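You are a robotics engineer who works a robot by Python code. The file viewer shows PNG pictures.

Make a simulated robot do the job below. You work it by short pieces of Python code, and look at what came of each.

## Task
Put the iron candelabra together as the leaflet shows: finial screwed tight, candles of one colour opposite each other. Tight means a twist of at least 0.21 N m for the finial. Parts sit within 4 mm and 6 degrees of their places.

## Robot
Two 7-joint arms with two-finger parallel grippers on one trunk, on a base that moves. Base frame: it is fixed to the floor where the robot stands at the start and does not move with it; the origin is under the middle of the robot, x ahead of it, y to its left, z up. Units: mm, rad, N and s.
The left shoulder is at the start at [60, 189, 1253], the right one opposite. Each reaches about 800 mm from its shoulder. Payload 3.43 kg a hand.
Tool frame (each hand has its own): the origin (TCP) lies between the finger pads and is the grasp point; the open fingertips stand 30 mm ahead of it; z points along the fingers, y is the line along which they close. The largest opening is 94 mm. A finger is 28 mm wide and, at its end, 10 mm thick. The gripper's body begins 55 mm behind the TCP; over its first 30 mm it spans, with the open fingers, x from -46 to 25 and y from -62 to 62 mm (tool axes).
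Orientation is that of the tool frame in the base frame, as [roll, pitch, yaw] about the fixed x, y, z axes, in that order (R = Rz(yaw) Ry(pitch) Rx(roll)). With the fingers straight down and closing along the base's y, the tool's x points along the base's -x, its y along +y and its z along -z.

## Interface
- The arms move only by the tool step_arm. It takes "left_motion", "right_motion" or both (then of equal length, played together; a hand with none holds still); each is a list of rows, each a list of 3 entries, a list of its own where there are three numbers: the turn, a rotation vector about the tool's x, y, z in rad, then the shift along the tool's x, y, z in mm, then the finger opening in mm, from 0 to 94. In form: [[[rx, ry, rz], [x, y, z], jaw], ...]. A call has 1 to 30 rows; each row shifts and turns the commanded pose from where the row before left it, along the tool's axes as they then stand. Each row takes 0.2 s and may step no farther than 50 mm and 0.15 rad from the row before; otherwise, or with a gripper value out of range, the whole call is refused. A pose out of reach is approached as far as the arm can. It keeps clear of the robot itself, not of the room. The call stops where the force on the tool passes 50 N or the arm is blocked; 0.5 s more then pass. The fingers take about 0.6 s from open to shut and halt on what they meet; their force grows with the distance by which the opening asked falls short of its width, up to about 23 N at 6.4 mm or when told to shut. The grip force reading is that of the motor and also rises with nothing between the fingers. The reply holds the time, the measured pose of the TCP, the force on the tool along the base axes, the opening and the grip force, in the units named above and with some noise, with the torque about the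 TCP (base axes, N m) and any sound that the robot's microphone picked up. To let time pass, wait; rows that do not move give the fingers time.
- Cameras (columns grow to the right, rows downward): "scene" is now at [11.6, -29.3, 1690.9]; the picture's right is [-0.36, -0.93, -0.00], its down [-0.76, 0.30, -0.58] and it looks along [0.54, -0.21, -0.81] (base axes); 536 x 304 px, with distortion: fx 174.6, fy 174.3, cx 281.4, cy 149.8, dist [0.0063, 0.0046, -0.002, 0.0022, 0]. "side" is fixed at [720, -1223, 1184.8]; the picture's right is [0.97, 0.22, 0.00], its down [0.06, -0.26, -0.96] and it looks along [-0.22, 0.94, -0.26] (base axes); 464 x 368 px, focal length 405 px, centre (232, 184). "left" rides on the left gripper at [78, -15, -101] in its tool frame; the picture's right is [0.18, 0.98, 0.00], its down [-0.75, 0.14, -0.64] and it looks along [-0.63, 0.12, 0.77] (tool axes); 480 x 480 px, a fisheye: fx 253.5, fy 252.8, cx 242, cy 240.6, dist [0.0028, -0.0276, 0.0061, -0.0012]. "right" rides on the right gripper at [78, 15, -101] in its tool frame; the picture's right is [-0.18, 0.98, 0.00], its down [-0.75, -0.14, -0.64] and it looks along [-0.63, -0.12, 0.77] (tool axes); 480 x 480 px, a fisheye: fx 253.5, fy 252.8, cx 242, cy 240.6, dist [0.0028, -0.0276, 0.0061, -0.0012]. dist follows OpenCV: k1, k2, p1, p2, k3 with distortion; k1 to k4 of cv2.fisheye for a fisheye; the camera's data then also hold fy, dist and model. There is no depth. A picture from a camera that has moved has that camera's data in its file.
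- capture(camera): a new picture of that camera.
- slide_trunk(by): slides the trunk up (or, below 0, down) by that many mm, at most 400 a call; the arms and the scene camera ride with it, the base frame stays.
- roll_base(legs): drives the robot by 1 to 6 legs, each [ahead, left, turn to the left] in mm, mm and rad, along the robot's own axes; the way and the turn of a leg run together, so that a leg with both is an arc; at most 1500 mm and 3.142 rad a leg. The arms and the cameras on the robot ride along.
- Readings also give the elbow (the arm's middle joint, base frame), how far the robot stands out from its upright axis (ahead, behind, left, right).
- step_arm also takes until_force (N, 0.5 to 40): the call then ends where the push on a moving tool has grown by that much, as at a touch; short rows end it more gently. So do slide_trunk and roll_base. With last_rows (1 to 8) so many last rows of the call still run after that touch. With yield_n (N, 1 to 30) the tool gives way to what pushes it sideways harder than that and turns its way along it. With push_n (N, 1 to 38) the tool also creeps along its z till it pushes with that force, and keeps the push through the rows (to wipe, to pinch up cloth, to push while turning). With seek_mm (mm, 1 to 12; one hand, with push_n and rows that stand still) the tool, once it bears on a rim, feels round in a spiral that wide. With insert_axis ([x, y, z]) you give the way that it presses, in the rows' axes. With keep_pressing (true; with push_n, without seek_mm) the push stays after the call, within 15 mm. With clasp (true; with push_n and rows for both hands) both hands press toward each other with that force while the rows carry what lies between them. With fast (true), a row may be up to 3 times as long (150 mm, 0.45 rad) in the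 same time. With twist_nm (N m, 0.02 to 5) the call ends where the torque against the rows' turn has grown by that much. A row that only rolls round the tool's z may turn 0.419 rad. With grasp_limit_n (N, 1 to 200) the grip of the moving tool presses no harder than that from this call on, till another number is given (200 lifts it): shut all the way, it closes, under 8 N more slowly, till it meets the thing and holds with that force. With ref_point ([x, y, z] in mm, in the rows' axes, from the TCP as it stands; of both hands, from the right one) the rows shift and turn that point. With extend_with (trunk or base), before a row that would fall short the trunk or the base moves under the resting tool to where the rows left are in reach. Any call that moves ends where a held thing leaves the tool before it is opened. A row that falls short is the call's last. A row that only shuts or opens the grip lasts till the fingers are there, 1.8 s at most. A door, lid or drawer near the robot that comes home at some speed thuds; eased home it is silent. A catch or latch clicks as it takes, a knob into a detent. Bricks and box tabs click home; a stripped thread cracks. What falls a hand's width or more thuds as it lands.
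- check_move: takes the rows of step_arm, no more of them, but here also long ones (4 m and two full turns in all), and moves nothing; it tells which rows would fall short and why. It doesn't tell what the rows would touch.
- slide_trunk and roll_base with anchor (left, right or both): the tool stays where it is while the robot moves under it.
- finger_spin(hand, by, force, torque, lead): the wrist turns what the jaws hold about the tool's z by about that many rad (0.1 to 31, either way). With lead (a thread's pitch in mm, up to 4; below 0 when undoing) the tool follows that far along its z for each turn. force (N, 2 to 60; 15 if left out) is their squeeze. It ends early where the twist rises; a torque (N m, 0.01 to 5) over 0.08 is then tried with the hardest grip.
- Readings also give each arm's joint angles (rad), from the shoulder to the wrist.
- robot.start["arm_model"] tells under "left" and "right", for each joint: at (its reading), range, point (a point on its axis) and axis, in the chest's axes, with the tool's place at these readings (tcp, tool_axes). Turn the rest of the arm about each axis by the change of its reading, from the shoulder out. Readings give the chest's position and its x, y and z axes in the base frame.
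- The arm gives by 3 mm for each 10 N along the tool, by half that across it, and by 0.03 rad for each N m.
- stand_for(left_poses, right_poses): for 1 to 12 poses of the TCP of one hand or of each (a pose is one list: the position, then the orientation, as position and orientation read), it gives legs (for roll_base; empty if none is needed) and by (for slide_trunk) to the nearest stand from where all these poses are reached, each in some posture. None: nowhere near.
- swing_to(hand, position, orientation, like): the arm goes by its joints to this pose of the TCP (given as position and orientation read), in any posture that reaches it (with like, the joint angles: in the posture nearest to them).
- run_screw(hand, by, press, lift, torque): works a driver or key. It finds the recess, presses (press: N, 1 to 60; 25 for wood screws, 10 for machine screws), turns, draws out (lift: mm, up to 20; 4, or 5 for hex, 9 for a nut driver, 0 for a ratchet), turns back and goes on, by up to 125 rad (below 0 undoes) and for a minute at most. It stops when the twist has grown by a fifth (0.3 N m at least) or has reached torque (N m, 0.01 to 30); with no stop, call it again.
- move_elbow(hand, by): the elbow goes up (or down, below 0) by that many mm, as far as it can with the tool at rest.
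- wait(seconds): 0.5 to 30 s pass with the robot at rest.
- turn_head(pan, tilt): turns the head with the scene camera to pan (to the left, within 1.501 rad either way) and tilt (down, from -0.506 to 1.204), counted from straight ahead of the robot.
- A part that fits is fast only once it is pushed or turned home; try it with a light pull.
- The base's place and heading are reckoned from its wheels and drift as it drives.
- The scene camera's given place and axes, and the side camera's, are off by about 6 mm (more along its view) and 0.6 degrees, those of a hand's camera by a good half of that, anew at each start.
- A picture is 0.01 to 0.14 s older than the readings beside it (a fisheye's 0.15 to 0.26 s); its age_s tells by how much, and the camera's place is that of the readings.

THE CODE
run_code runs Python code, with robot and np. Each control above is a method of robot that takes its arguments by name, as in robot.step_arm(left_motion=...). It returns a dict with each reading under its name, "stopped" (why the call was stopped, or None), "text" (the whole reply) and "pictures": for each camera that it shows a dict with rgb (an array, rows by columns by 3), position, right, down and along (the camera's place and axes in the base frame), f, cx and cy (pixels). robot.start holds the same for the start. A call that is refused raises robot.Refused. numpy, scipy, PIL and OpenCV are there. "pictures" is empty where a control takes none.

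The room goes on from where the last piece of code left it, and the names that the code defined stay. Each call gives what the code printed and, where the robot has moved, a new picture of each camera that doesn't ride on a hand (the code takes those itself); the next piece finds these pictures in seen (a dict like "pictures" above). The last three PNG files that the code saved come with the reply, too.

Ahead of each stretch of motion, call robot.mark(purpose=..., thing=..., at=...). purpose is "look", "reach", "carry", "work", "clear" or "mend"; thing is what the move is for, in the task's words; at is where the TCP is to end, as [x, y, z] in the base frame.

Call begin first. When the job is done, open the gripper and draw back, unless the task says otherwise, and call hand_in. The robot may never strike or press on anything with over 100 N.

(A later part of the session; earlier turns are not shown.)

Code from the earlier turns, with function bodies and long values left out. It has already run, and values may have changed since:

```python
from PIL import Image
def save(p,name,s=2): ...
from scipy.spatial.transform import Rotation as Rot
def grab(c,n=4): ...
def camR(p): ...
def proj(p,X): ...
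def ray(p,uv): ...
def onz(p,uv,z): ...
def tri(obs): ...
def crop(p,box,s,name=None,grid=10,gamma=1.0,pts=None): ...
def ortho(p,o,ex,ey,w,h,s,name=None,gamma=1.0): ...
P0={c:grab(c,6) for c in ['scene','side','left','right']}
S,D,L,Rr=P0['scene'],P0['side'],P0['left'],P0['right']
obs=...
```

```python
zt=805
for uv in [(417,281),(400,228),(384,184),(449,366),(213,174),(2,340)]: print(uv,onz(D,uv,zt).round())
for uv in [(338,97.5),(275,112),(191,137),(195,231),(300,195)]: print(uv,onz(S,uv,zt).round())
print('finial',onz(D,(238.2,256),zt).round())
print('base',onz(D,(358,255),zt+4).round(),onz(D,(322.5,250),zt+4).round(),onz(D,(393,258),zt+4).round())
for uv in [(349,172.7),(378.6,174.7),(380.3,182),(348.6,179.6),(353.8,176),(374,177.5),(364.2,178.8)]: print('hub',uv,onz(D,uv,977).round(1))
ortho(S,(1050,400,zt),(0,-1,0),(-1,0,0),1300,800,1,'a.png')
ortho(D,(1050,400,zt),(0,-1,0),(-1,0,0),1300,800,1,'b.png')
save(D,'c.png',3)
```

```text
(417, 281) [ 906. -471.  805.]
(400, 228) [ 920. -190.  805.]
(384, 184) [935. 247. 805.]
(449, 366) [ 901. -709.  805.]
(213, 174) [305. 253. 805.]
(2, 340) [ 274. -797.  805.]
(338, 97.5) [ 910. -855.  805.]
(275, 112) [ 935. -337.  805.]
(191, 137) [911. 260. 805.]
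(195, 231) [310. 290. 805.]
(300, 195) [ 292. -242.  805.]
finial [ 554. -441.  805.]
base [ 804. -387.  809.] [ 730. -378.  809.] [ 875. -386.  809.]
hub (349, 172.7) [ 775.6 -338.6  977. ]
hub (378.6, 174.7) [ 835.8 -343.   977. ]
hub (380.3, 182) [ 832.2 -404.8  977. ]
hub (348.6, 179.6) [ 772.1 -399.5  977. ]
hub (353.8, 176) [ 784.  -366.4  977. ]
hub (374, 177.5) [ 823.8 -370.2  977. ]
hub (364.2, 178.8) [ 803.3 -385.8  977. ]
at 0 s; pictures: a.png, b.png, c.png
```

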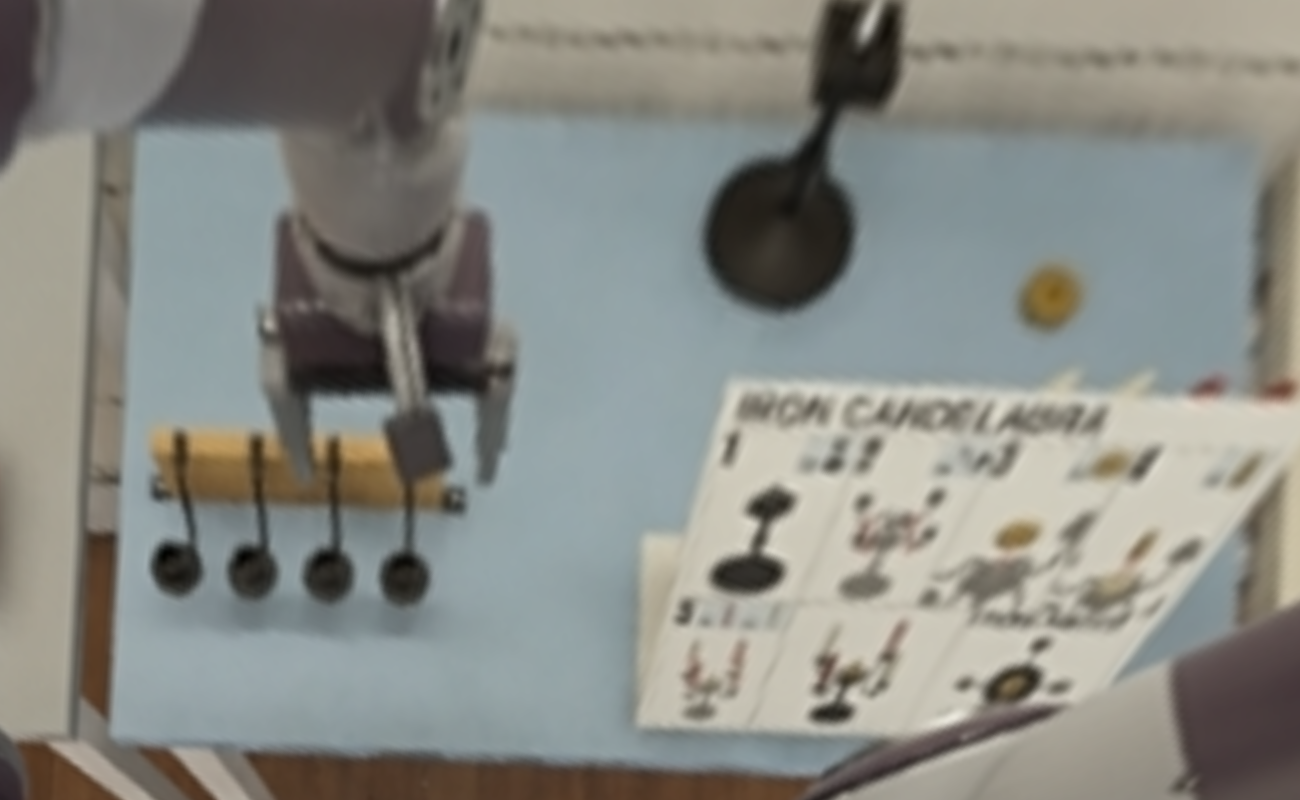

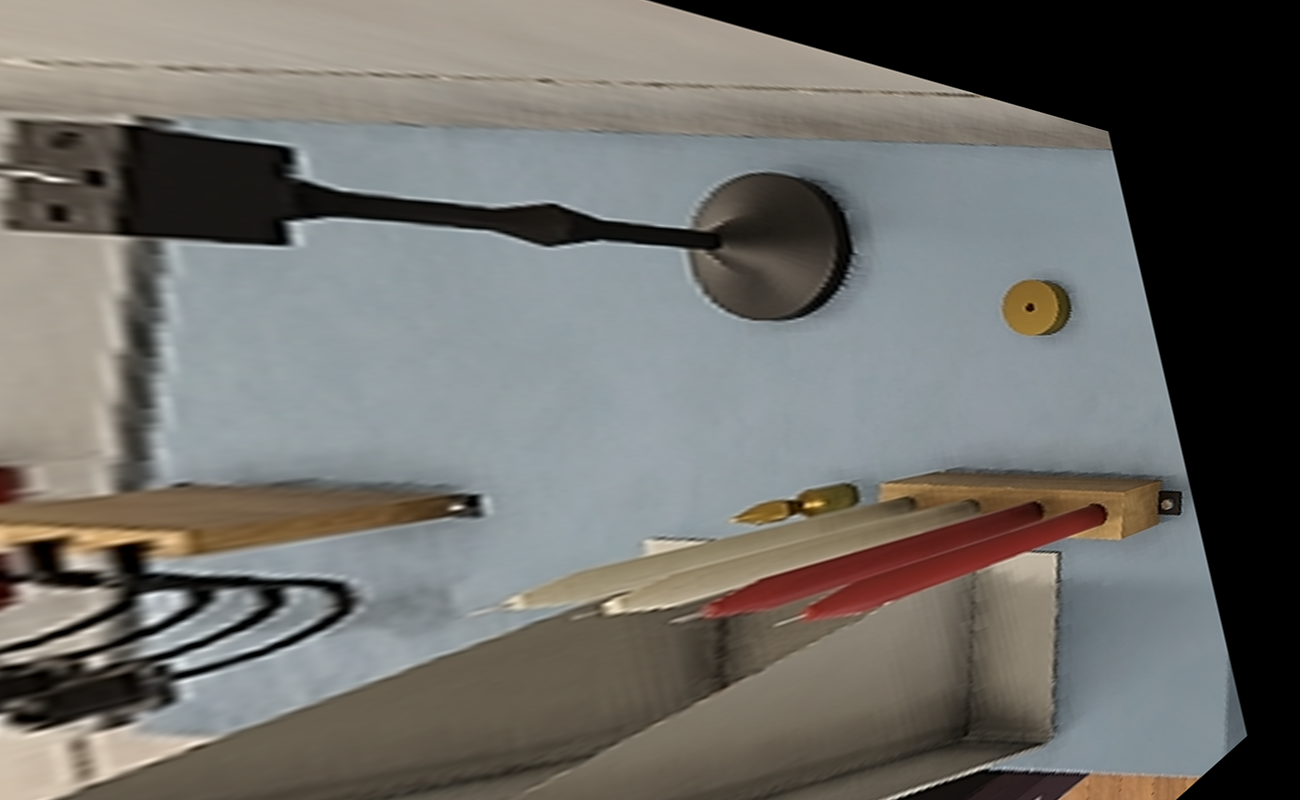

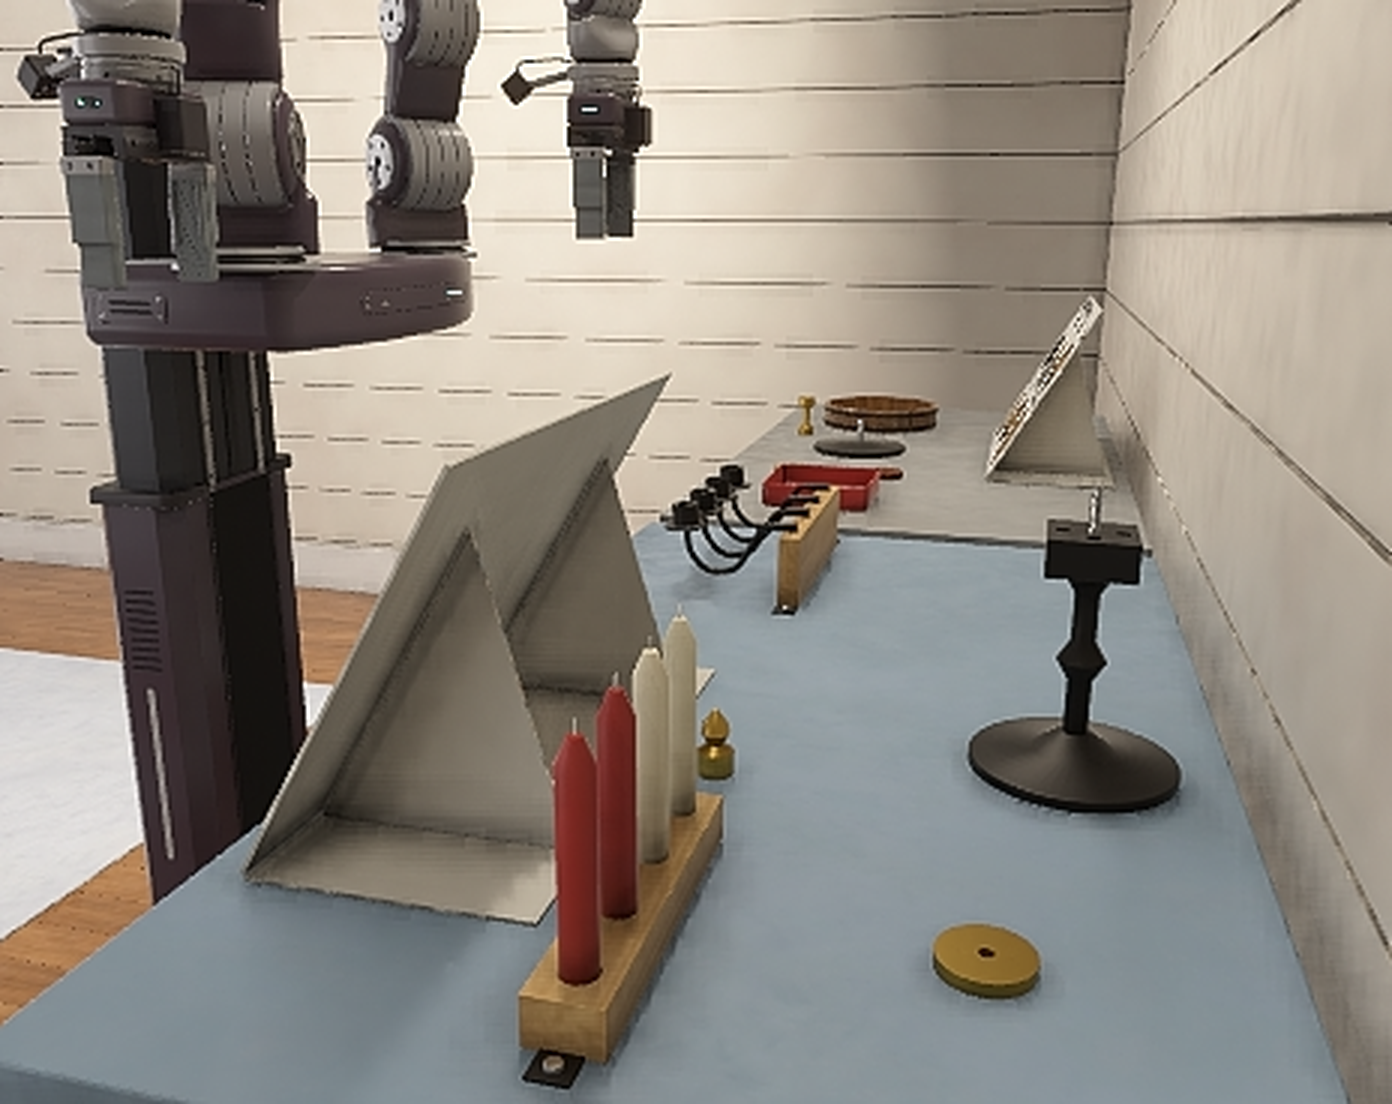

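```python
print('floor junction',onz(S,(188,192.3),0).round(),onz(S,(188,183.5),80).round())
# plank lines in the scene picture, against the side picture
crop(S,(170,0,400,200),5,'a.png',grid=20)
crop(D,(360,0,464,368),4,'b.png',grid=20)
AM=robot.start['arm_model']
def fk(hand,q,chest=(0,0,1252),head=0.0,allp=False):
    m=AM[hand];R=np.eye(3);t=np.zeros(3);pts=[]
    for i in range(7):
        p=np.array(m['point'][i]);a=np.array(m['axis'][i]);a/=np.linalg.norm(a)
        pts.append(R@p+t)
        Ri=Rot.from_rotvec(a*(q[i]-m['at'][i])).as_matrix()
        t=R@(p-Ri@p)+t;R=R@Ri
    P=R@np.array(m['tcp'])+t;Rt=R@np.array(m['tool_axes']).T
    Rc=Rot.from_euler('z',head).as_matrix();c=np.array(chest,float)
    if allp: return [Rc@x+c for x in pts+[P]]
    return Rc@P+c,Rc@Rt
for h in('left','right'):
    pts=fk(h,robot.start[h+'_joint angles'],allp=True)
    print(np.round(pts), [round(np.linalg.norm(pts[i+1]-pts[i])) for i in range(7)], np.linalg.norm(pts[5]-pts[3]))
for x in(550,600,620,640,660,700):
    r=robot.stand_for(left_poses=[[x,189,980,np.pi,0,np.pi]]);print(x,{k:v for k,v in r.items() if k!='pictures'})
```

```text
floor junction [983. 612.   0.] [1033.  575.   80.]
[[  60.  190. 1152.]
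 [  59.  190. 1252.]
 [  91.  169. 1406.]
 [ 156.  127. 1549.]
 [ 230.   78. 1521.]
 [ 349.    0. 1405.]
 [ 349.    0. 1335.]
 [ 349.    0. 1200.]] [100, 159, 163, 93, 184, 70, 135] 272.73857446279936
[[  60. -188. 1153.]
 [  59. -188. 1253.]
 [  60. -188. 1411.]
 [  79. -246. 1562.]
 [ 105. -324. 1518.]
 [ 142. -436. 1377.]
 [ 142. -436. 1307.]
 [ 142. -436. 1172.]] [100, 159, 163, 93, 184, 70, 135] 272.61936831071074
550 {'stopped': None, 'text': 'legs: [[75.0, 0.0, 0.0]]\nby: 0.0', 'legs': [[75.0, 0.0, 0.0]], 'by': 0.0}
600 {'stopped': None, 'text': 'legs: [[75.0, 0.0, 0.0]]\nby: 0.0', 'legs': [[75.0, 0.0, 0.0]], 'by': 0.0}
620 {'stopped': None, 'text': 'legs: [[150.0, 0.0, 0.0]]\nby: 0.0', 'legs': [[150.0, 0.0, 0.0]], 'by': 0.0}
640 {'stopped': None, 'text': 'legs: [[150.0, 0.0, 0.0]]\nby: 0.0', 'legs': [[150.0, 0.0, 0.0]], 'by': 0.0}
660 {'stopped': None, 'text': 'legs: [[150.0, 0.0, 0.0]]\nby: 0.0', 'legs': [[150.0, 0.0, 0.0]], 'by': 0.0}
700 {'stopped': None, 'text': 'legs: [[225.0, -75.0, 0.0]]\nby: 0.0', 'legs': [[225.0, -75.0, 0.0]], 'by': 0.0}
at 0 s; pictures: scene, side, a.png, b.png
```

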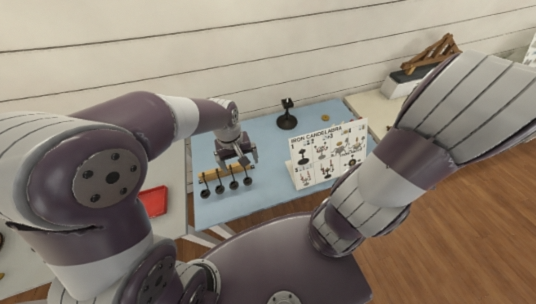

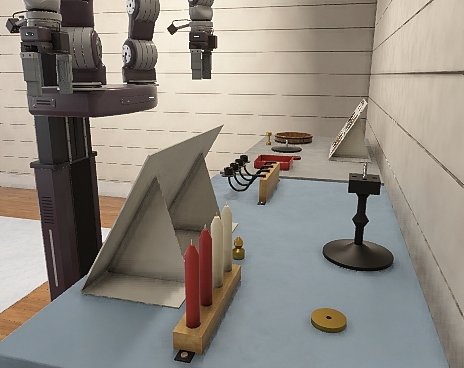

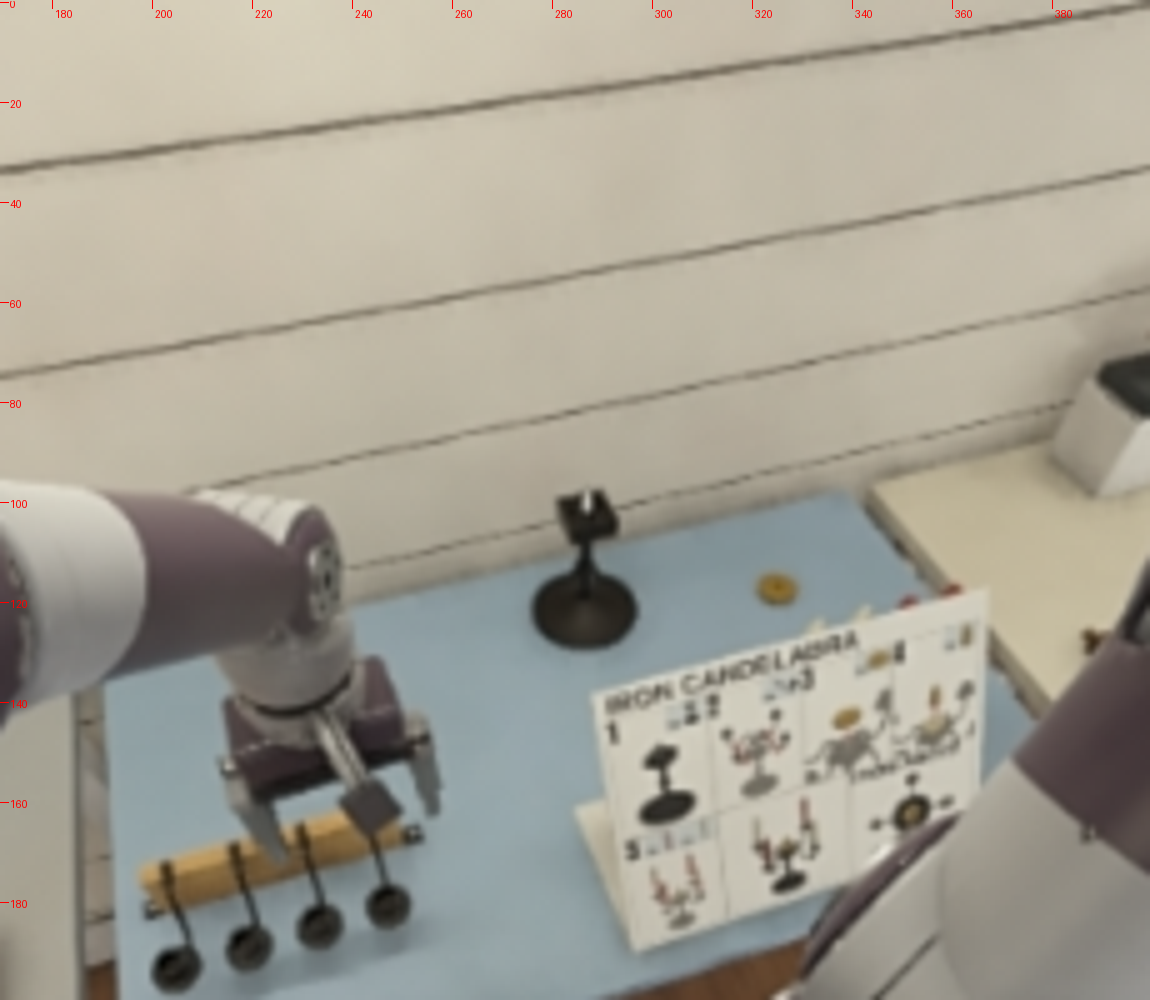

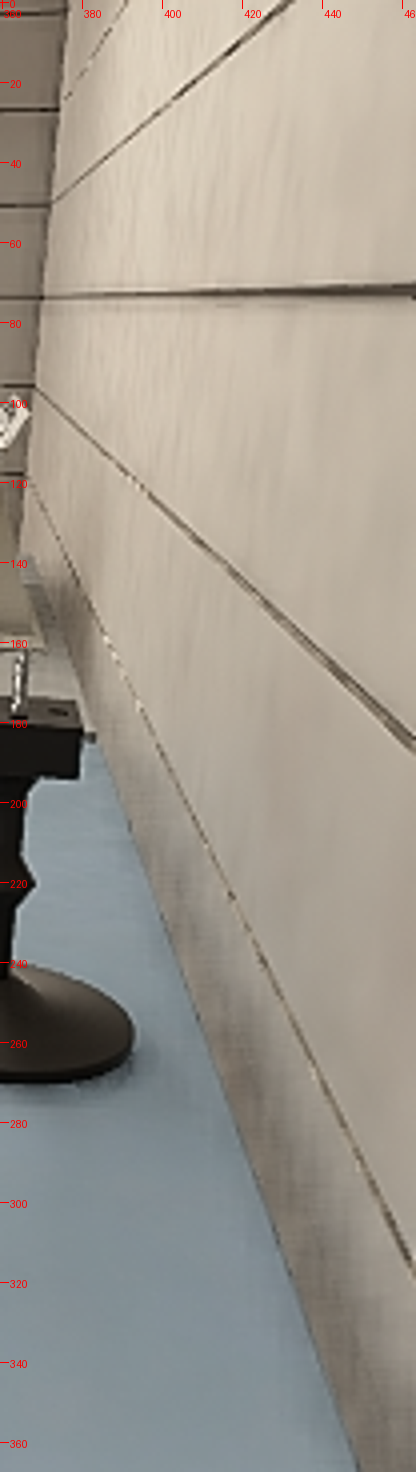

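```python
def plane(p,a,b):
    n=np.cross(ray(p,a),ray(p,b));return n/np.linalg.norm(n)
for suv,(a,b) in [((280,103),((386,158),(463,318))),((280,81.6),((368,95.5),(463,186))),((280,54.8),((372,73.7),(463,71.5)))]:
    n=plane(D,a,b);d=ray(S,suv);t=n@(D['position']-S['position'])/(n@d);print((S['position']+t*d).round())
# chest outline at z~1152 (top)
for uv in [(205,257),(230,240),(260,225),(290,215),(310,212),(352,254),(372,295)]: print(uv,onz(S,uv,1110).round())
def ony(p,uv,y):
    d=ray(p,uv);return p['position']+d*(y-p['position'][1])/d[1]
for uv,y in [((157,88),130),((157,105),130),((90,90),-200),((90,116),-200),((97,155),60),((101,245),60),((89,118),60),((65,168),-70)]: print(uv,ony(D,uv,y).round())
for uv in [(210,45),(240,58),(285,61),(305,48)]: print('base',onz(L,uv,200).round(),onz(L,uv,300).round())
for uv in [(303,88),(345,95),(380,88),(388,70)]: print('base',onz(Rr,uv,200).round(),onz(Rr,uv,300).round())
crop(D,(0,0,240,310),4,'a.png',grid=20,gamma=.7)
```

```text
[ 910. -367.  898.]
[ 815. -332. 1128.]
[ 973. -393. 1188.]
(205, 257) [ 127.  160. 1110.]
(230, 240) [ 144.   85. 1110.]
(260, 225) [ 152.  -11. 1110.]
(290, 215) [ 146. -111. 1110.]
(310, 212) [ 131. -175. 1110.]
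(352, 254) [ -17. -233. 1110.]
(372, 295) [-111. -228. 1110.]
(157, 88) [ 141.  130. 1134.]
(157, 105) [ 138.  130. 1076.]
(90, 90) [  85. -200. 1139.]
(90, 116) [  78. -200. 1069.]
(97, 155) [-71.  60. 901.]
(101, 245) [-89.  60. 550.]
(89, 118) [ -90.   60. 1032.]
(65, 168) [-114.  -70.  880.]
base [ 203. -161.  200.] [ 209. -148.  300.]
base [243. -32. 200.] [246. -31. 300.]
base [216. 148. 200.] [221. 133. 300.]
base [133. 214. 200.] [146. 193. 300.]
base [ 194. -195.  200.] [ 182. -216.  300.]
base [235. -12. 200.] [219. -51. 300.]
base [200. 164. 200.] [187. 110. 300.]
base [110. 213. 200.] [106. 154. 300.]
at 0 s; pictures: a.png
```

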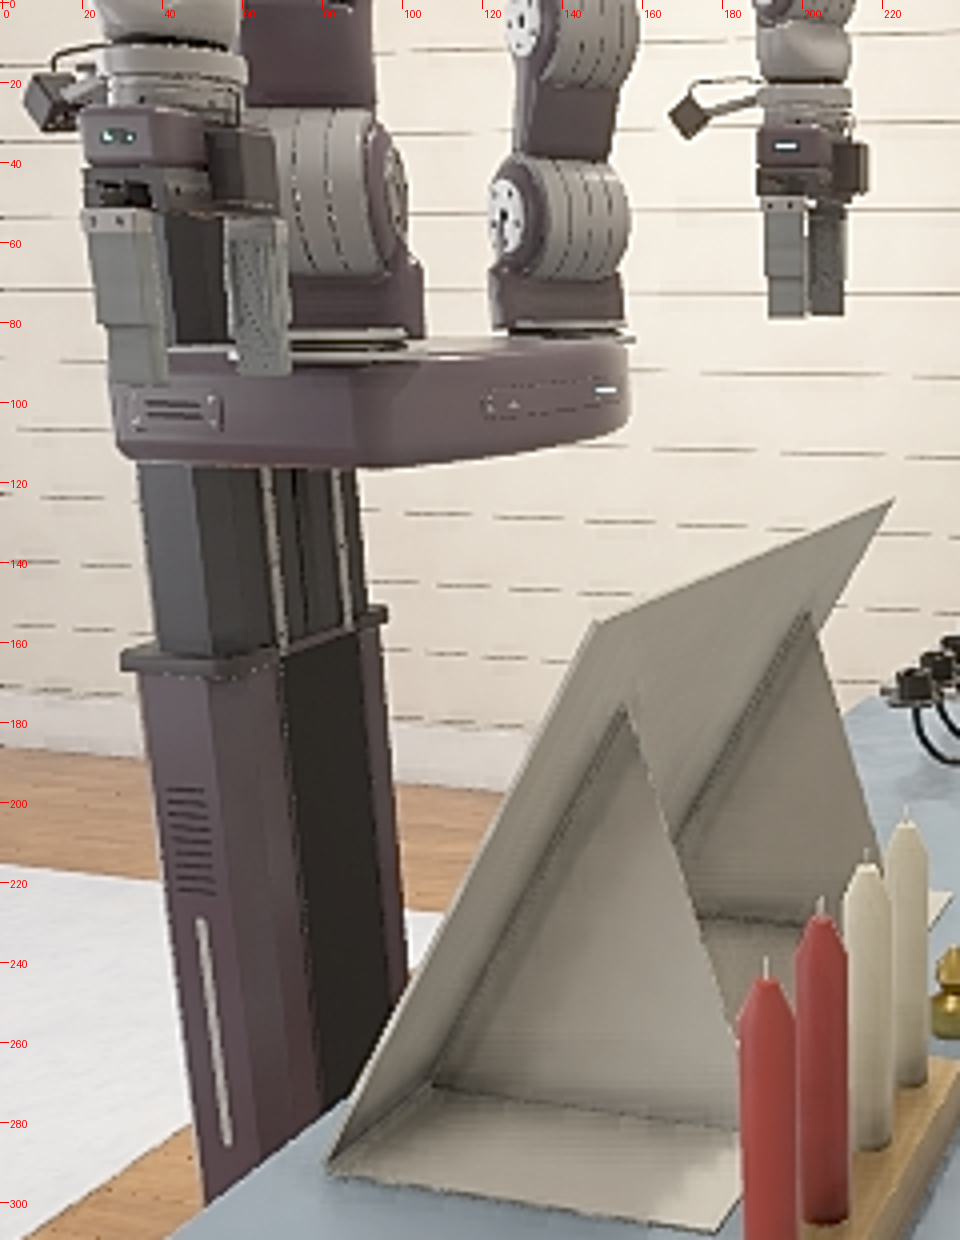

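```python
for uv in [(376,110),(398,112),(186,129),(160,134)]: print('leg foot',onz(Rr,uv,0).round())
for uv in [(292,91),(322,97)]: print('leg foot L',onz(L,uv,0).round())
for uv,y in [((70,168),-60),((72,290),-60),((97,155),70)]: print('column',ony(D,uv,y).round())
r=robot.check_move(left_motion=[[[0,0,0.14],[0,30,0],94]]*3);print(r['text'])
rs=[robot.capture(camera='side') for i in range(5)]
print(rs[0]['text'])
print(np.array([r['left_position']+r['left_orientation'] for r in rs]))
ortho(D,(400,1.2,920),(1,-0.04,0),(0,0,-1),180,120,6,'a.png',gamma=.7)
crop(Rr,(0,0,480,240),3,'b.png',grid=20)
```

```text
leg foot [351. 245.   0.]
leg foot [361. 392.   0.]
leg foot [ 327. -762.    0.]
leg foot [ 317. -905.    0.]
leg foot L [352. 247.   0.]
leg foot L [339. 405.   0.]
column [-102.  -60.  879.]
column [-149.  -60.  418.]
column [-78.  70. 899.]
every row is in reach
taken
Traceback (most recent call last):
  File "code9", line 8, in <module>
    print(np.array([r['left_position']+r['left_orientation'] for r in rs]))
                    ~^^^^^^^^^^^^^^^^^
KeyError: 'left_position'
at 0 s; pictures: scene, side
```

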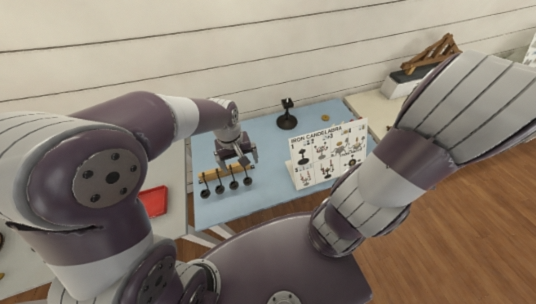

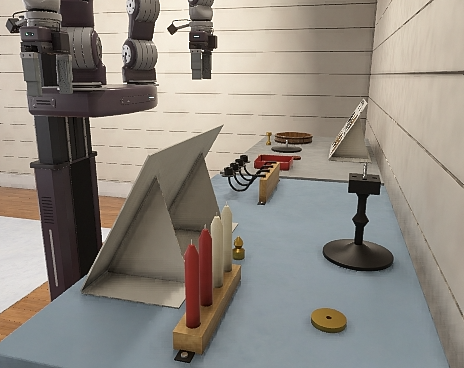

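```python
ortho(D,(400,1.2,920),(1,-0.04,0),(0,0,-1),180,120,6,'a.png',gamma=.7)
ST=dict(robot.start)
def upd(r,show=True):
    global ST
    ST=r
    if show:
        print('t',r.get('time'),'stopped:',r['stopped'])
        for h in('left','right'):
            print(h,r[h+'_position'],r[h+'_orientation'],'F',r[h+'_force'],'T',r[h+'_torque'],'w',r[h+'_width'],r[h+'_finger_force'],'q',r[h+'_joint angles'],'el',r[h+'_elbow'])
        print('chest',r['chest position'],r['robot x, y, heading'],{k:v for k,v in r.items() if k not in robot.start})
    return r
robot.mark(purpose='reach',thing='candelabra stand',at=[440,-746,1261])
upd(robot.slide_trunk(by=90))
r=upd(robot.roll_base(legs=[[296,-308,0]]))
print(r['text'])
P1={c:grab(c,5) for c in ['scene','side','left','right']}
save(P1['left'],'b.png');save(P1['right'],'c.png')
```

```text
t 1.6 stopped: None
left [351.3, -3.1, 1289.2] [3.139, -0.001, -3.141] F [0.0, -1.0, 0.5] T [-0.01, -0.01, 0.02] w 94.4 0.0 q [-0.581, 0.244, 0.031, 1.981, -0.002, 0.885, 0.583] el [157.2, 127.8, 1640.3]
right [142.6, -438.6, 1260.7] [3.137, -0.001, -3.14] F [-0.1, -0.5, 0.4] T [-0.01, -0.02, 0.01] w 94.1 0.0 q [1.25, 0.0, 0.175, 2.269, 0.0, 0.702, -1.25] el [79.4, -245.7, 1650.5]
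chest [0.6, -1.5, 1342.8] [3.5, -1.9, -0.001] {}
t 4.8 stopped: None
left [642.7, -305.8, 1289.6] [3.137, -0.002, -3.136] F [-0.6, 0.3, 0.3] T [0.02, -0.01, -0.01] w 94.4 0.0 q [-0.581, 0.244, 0.031, 1.981, -0.002, 0.885, 0.583] el [445.1, -176.6, 1640.5]
right [436.9, -741.3, 1261.1] [3.139, -0.001, -3.136] F [-0.1, -0.6, 0.4] T [0.02, 0.03, 0.0] w 94.1 0.0 q [1.25, 0.0, 0.175, 2.267, 0.0, 0.702, -1.25] el [370.4, -551.0, 1652.7]
chest [290.8, -305.6, 1341.8] [289.6, -306.2, 0.008] {}
time: 4.8
left_position: [642.7, -305.8, 1289.6]
left_orientation: [3.137, -0.002, -3.136]
left_force: [-0.6, 0.3, 0.3]
left_torque: [0.02, -0.01, -0.01]
left_width: 94.4
left_finger_force: 0.0
left_joint angles: [-0.581, 0.244, 0.031, 1.981, -0.002, 0.885, 0.583]
left_elbow: [445.1, -176.6, 1640.5]
right_position: [436.9, -741.3, 1261.1]
right_orientation: [3.139, -0.001, -3.136]
right_force: [-0.1, -0.6, 0.4]
right_torque: [0.02, 0.03, 0.0]
right_width: 94.1
right_finger_force: 0.0
right_joint angles: [1.25, 0.0, 0.175, 2.267, 0.0, 0.702, -1.25]
right_elbow: [370.4, -551.0, 1652.7]
trunk travel left (down, up): [-914.0, 76.0]
robot x, y, heading: [289.6, -306.2, 0.008]
stands out: [404.0, 245.0, 277.0, 502.0]
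chest position: [290.8, -305.6, 1341.8]
chest axes: [[1.0, 0.0048, -0.0011], [-0.0048, 1.0, 0.002], [0.0011, -0.0019, 1.0]]
head pan, tilt: [-0.37, 0.951]
at 5 s; pictures: scene, side, a.png, b.png, c.png
```

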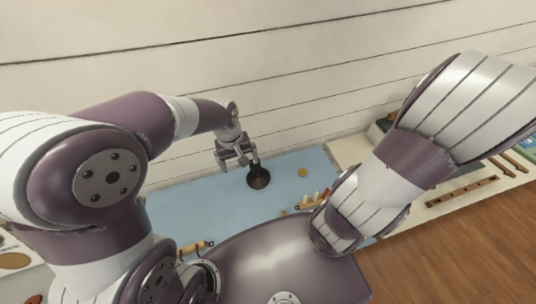

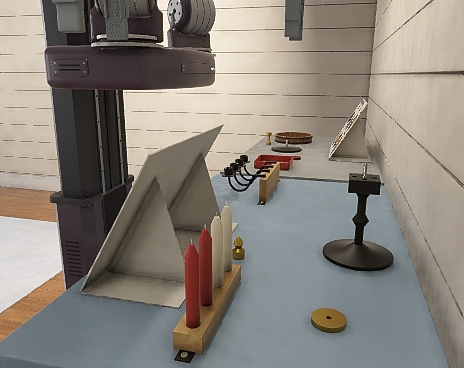

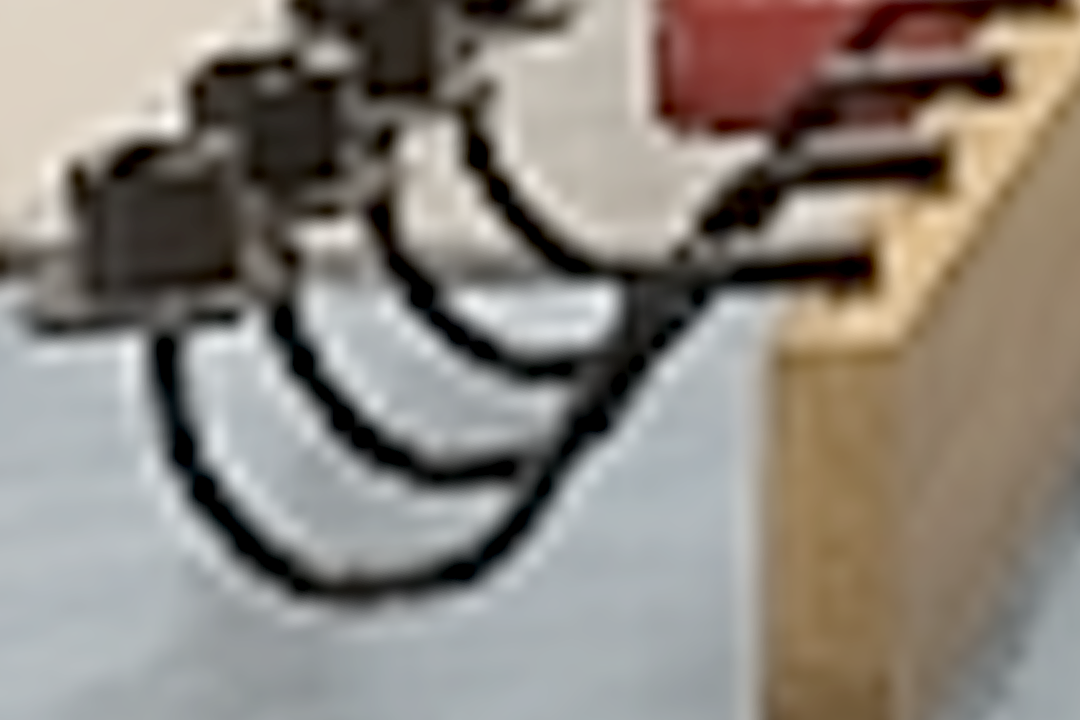

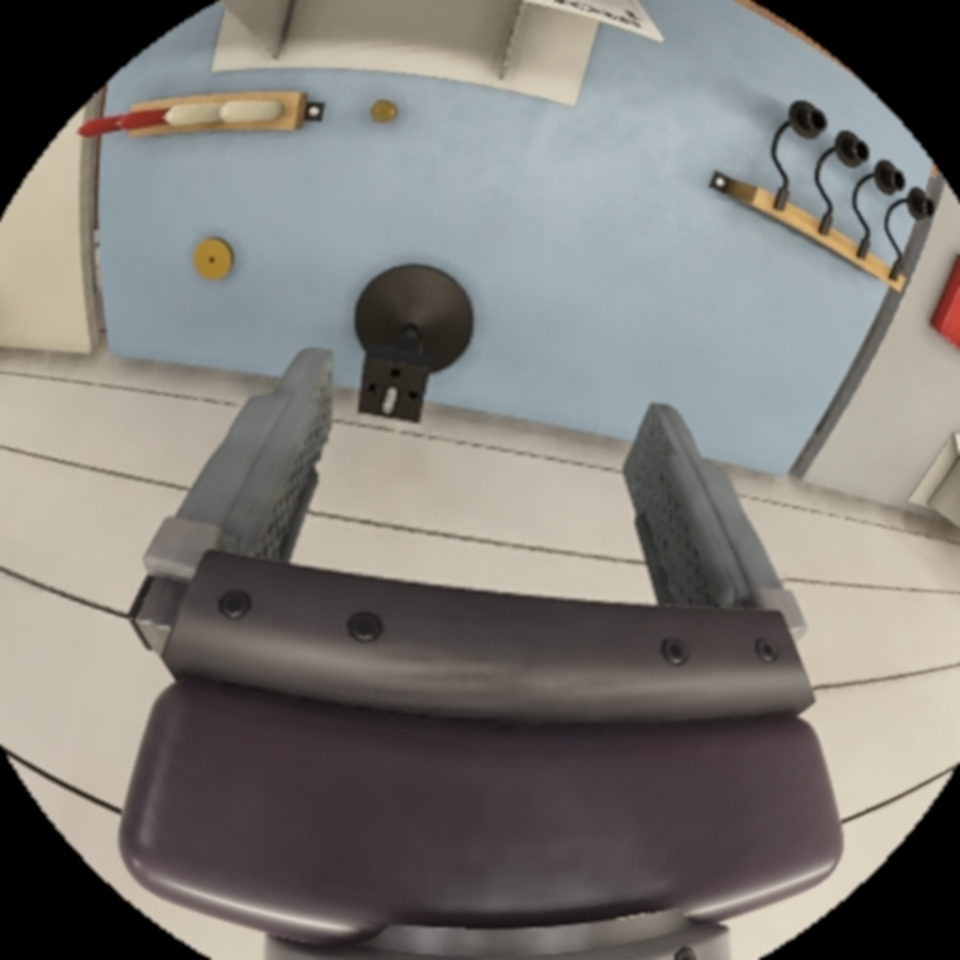

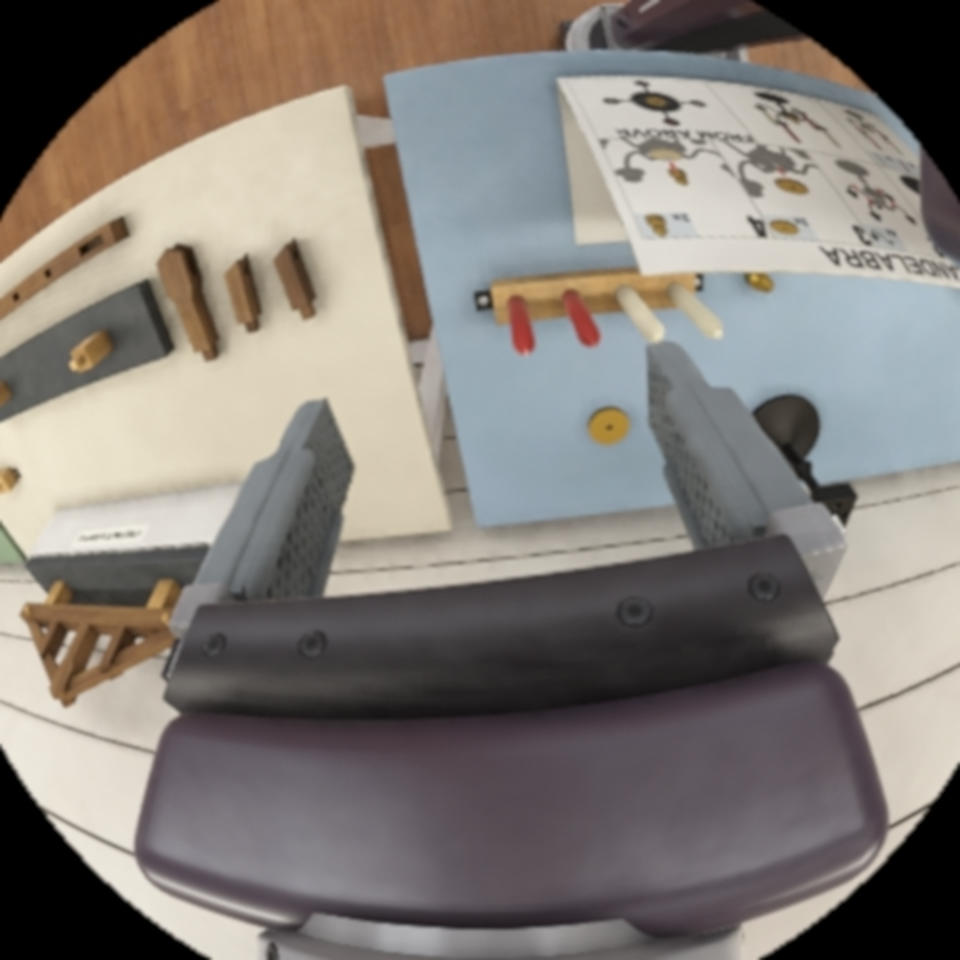

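```python
L1,R1,S1=P1['left'],P1['right'],P1['scene']
crop(L1,(160,125,250,220),11,'a.png',gamma=.5)
crop(L1,(30,30,210,150),7,'b.png',gamma=.8)
crop(L1,(345,40,475,155),9,'c.png',gamma=.7)
```

```text
at 5 s; pictures: a.png, b.png, c.png
```

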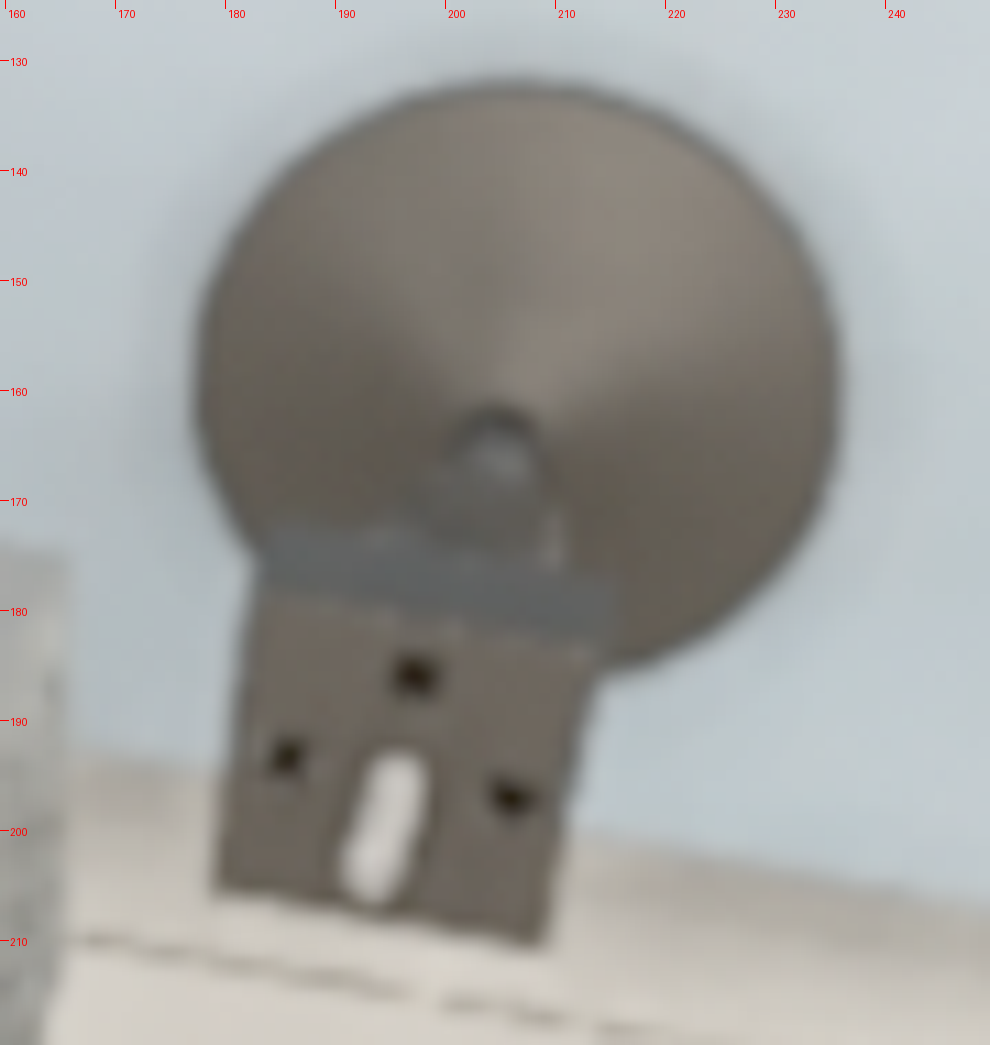

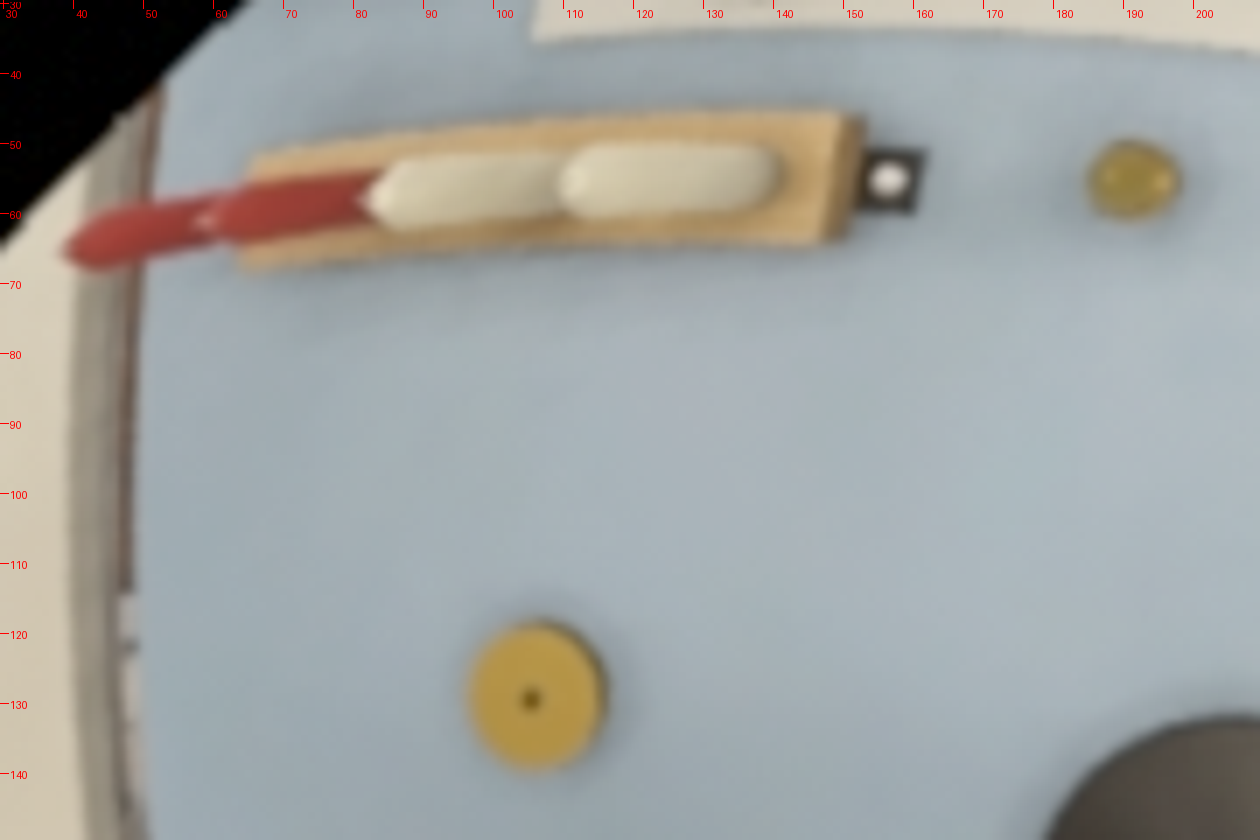

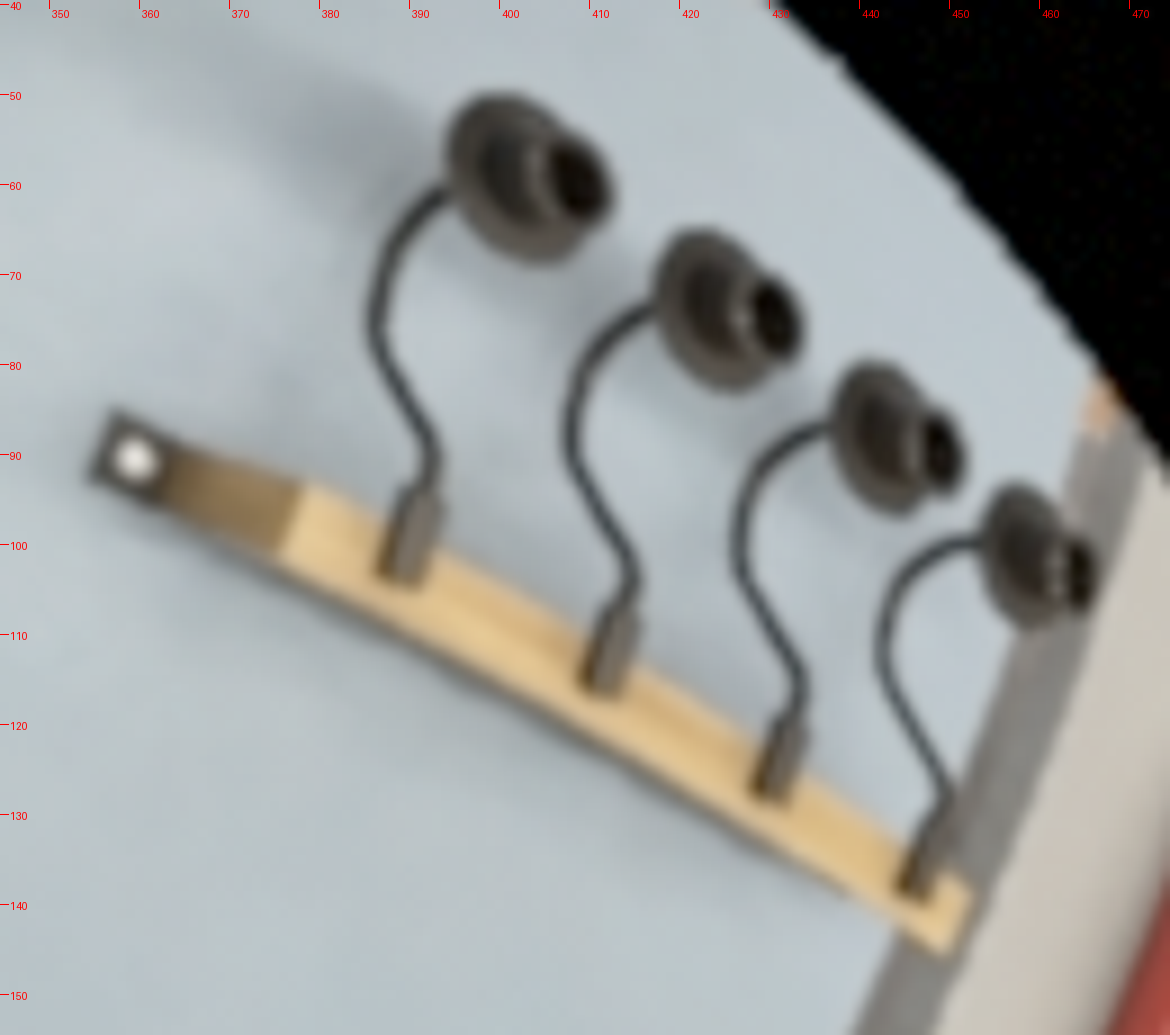

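```python
crop(R1,(230,110,440,270),6,'a.png',gamma=.7)
crop(L1,(110,160,380,310),5,'b.png',gamma=.7)
crop(R1,(100,160,400,310),5,'c.png',gamma=.7)
```

```text
at 5 s; pictures: a.png, b.png, c.png
```

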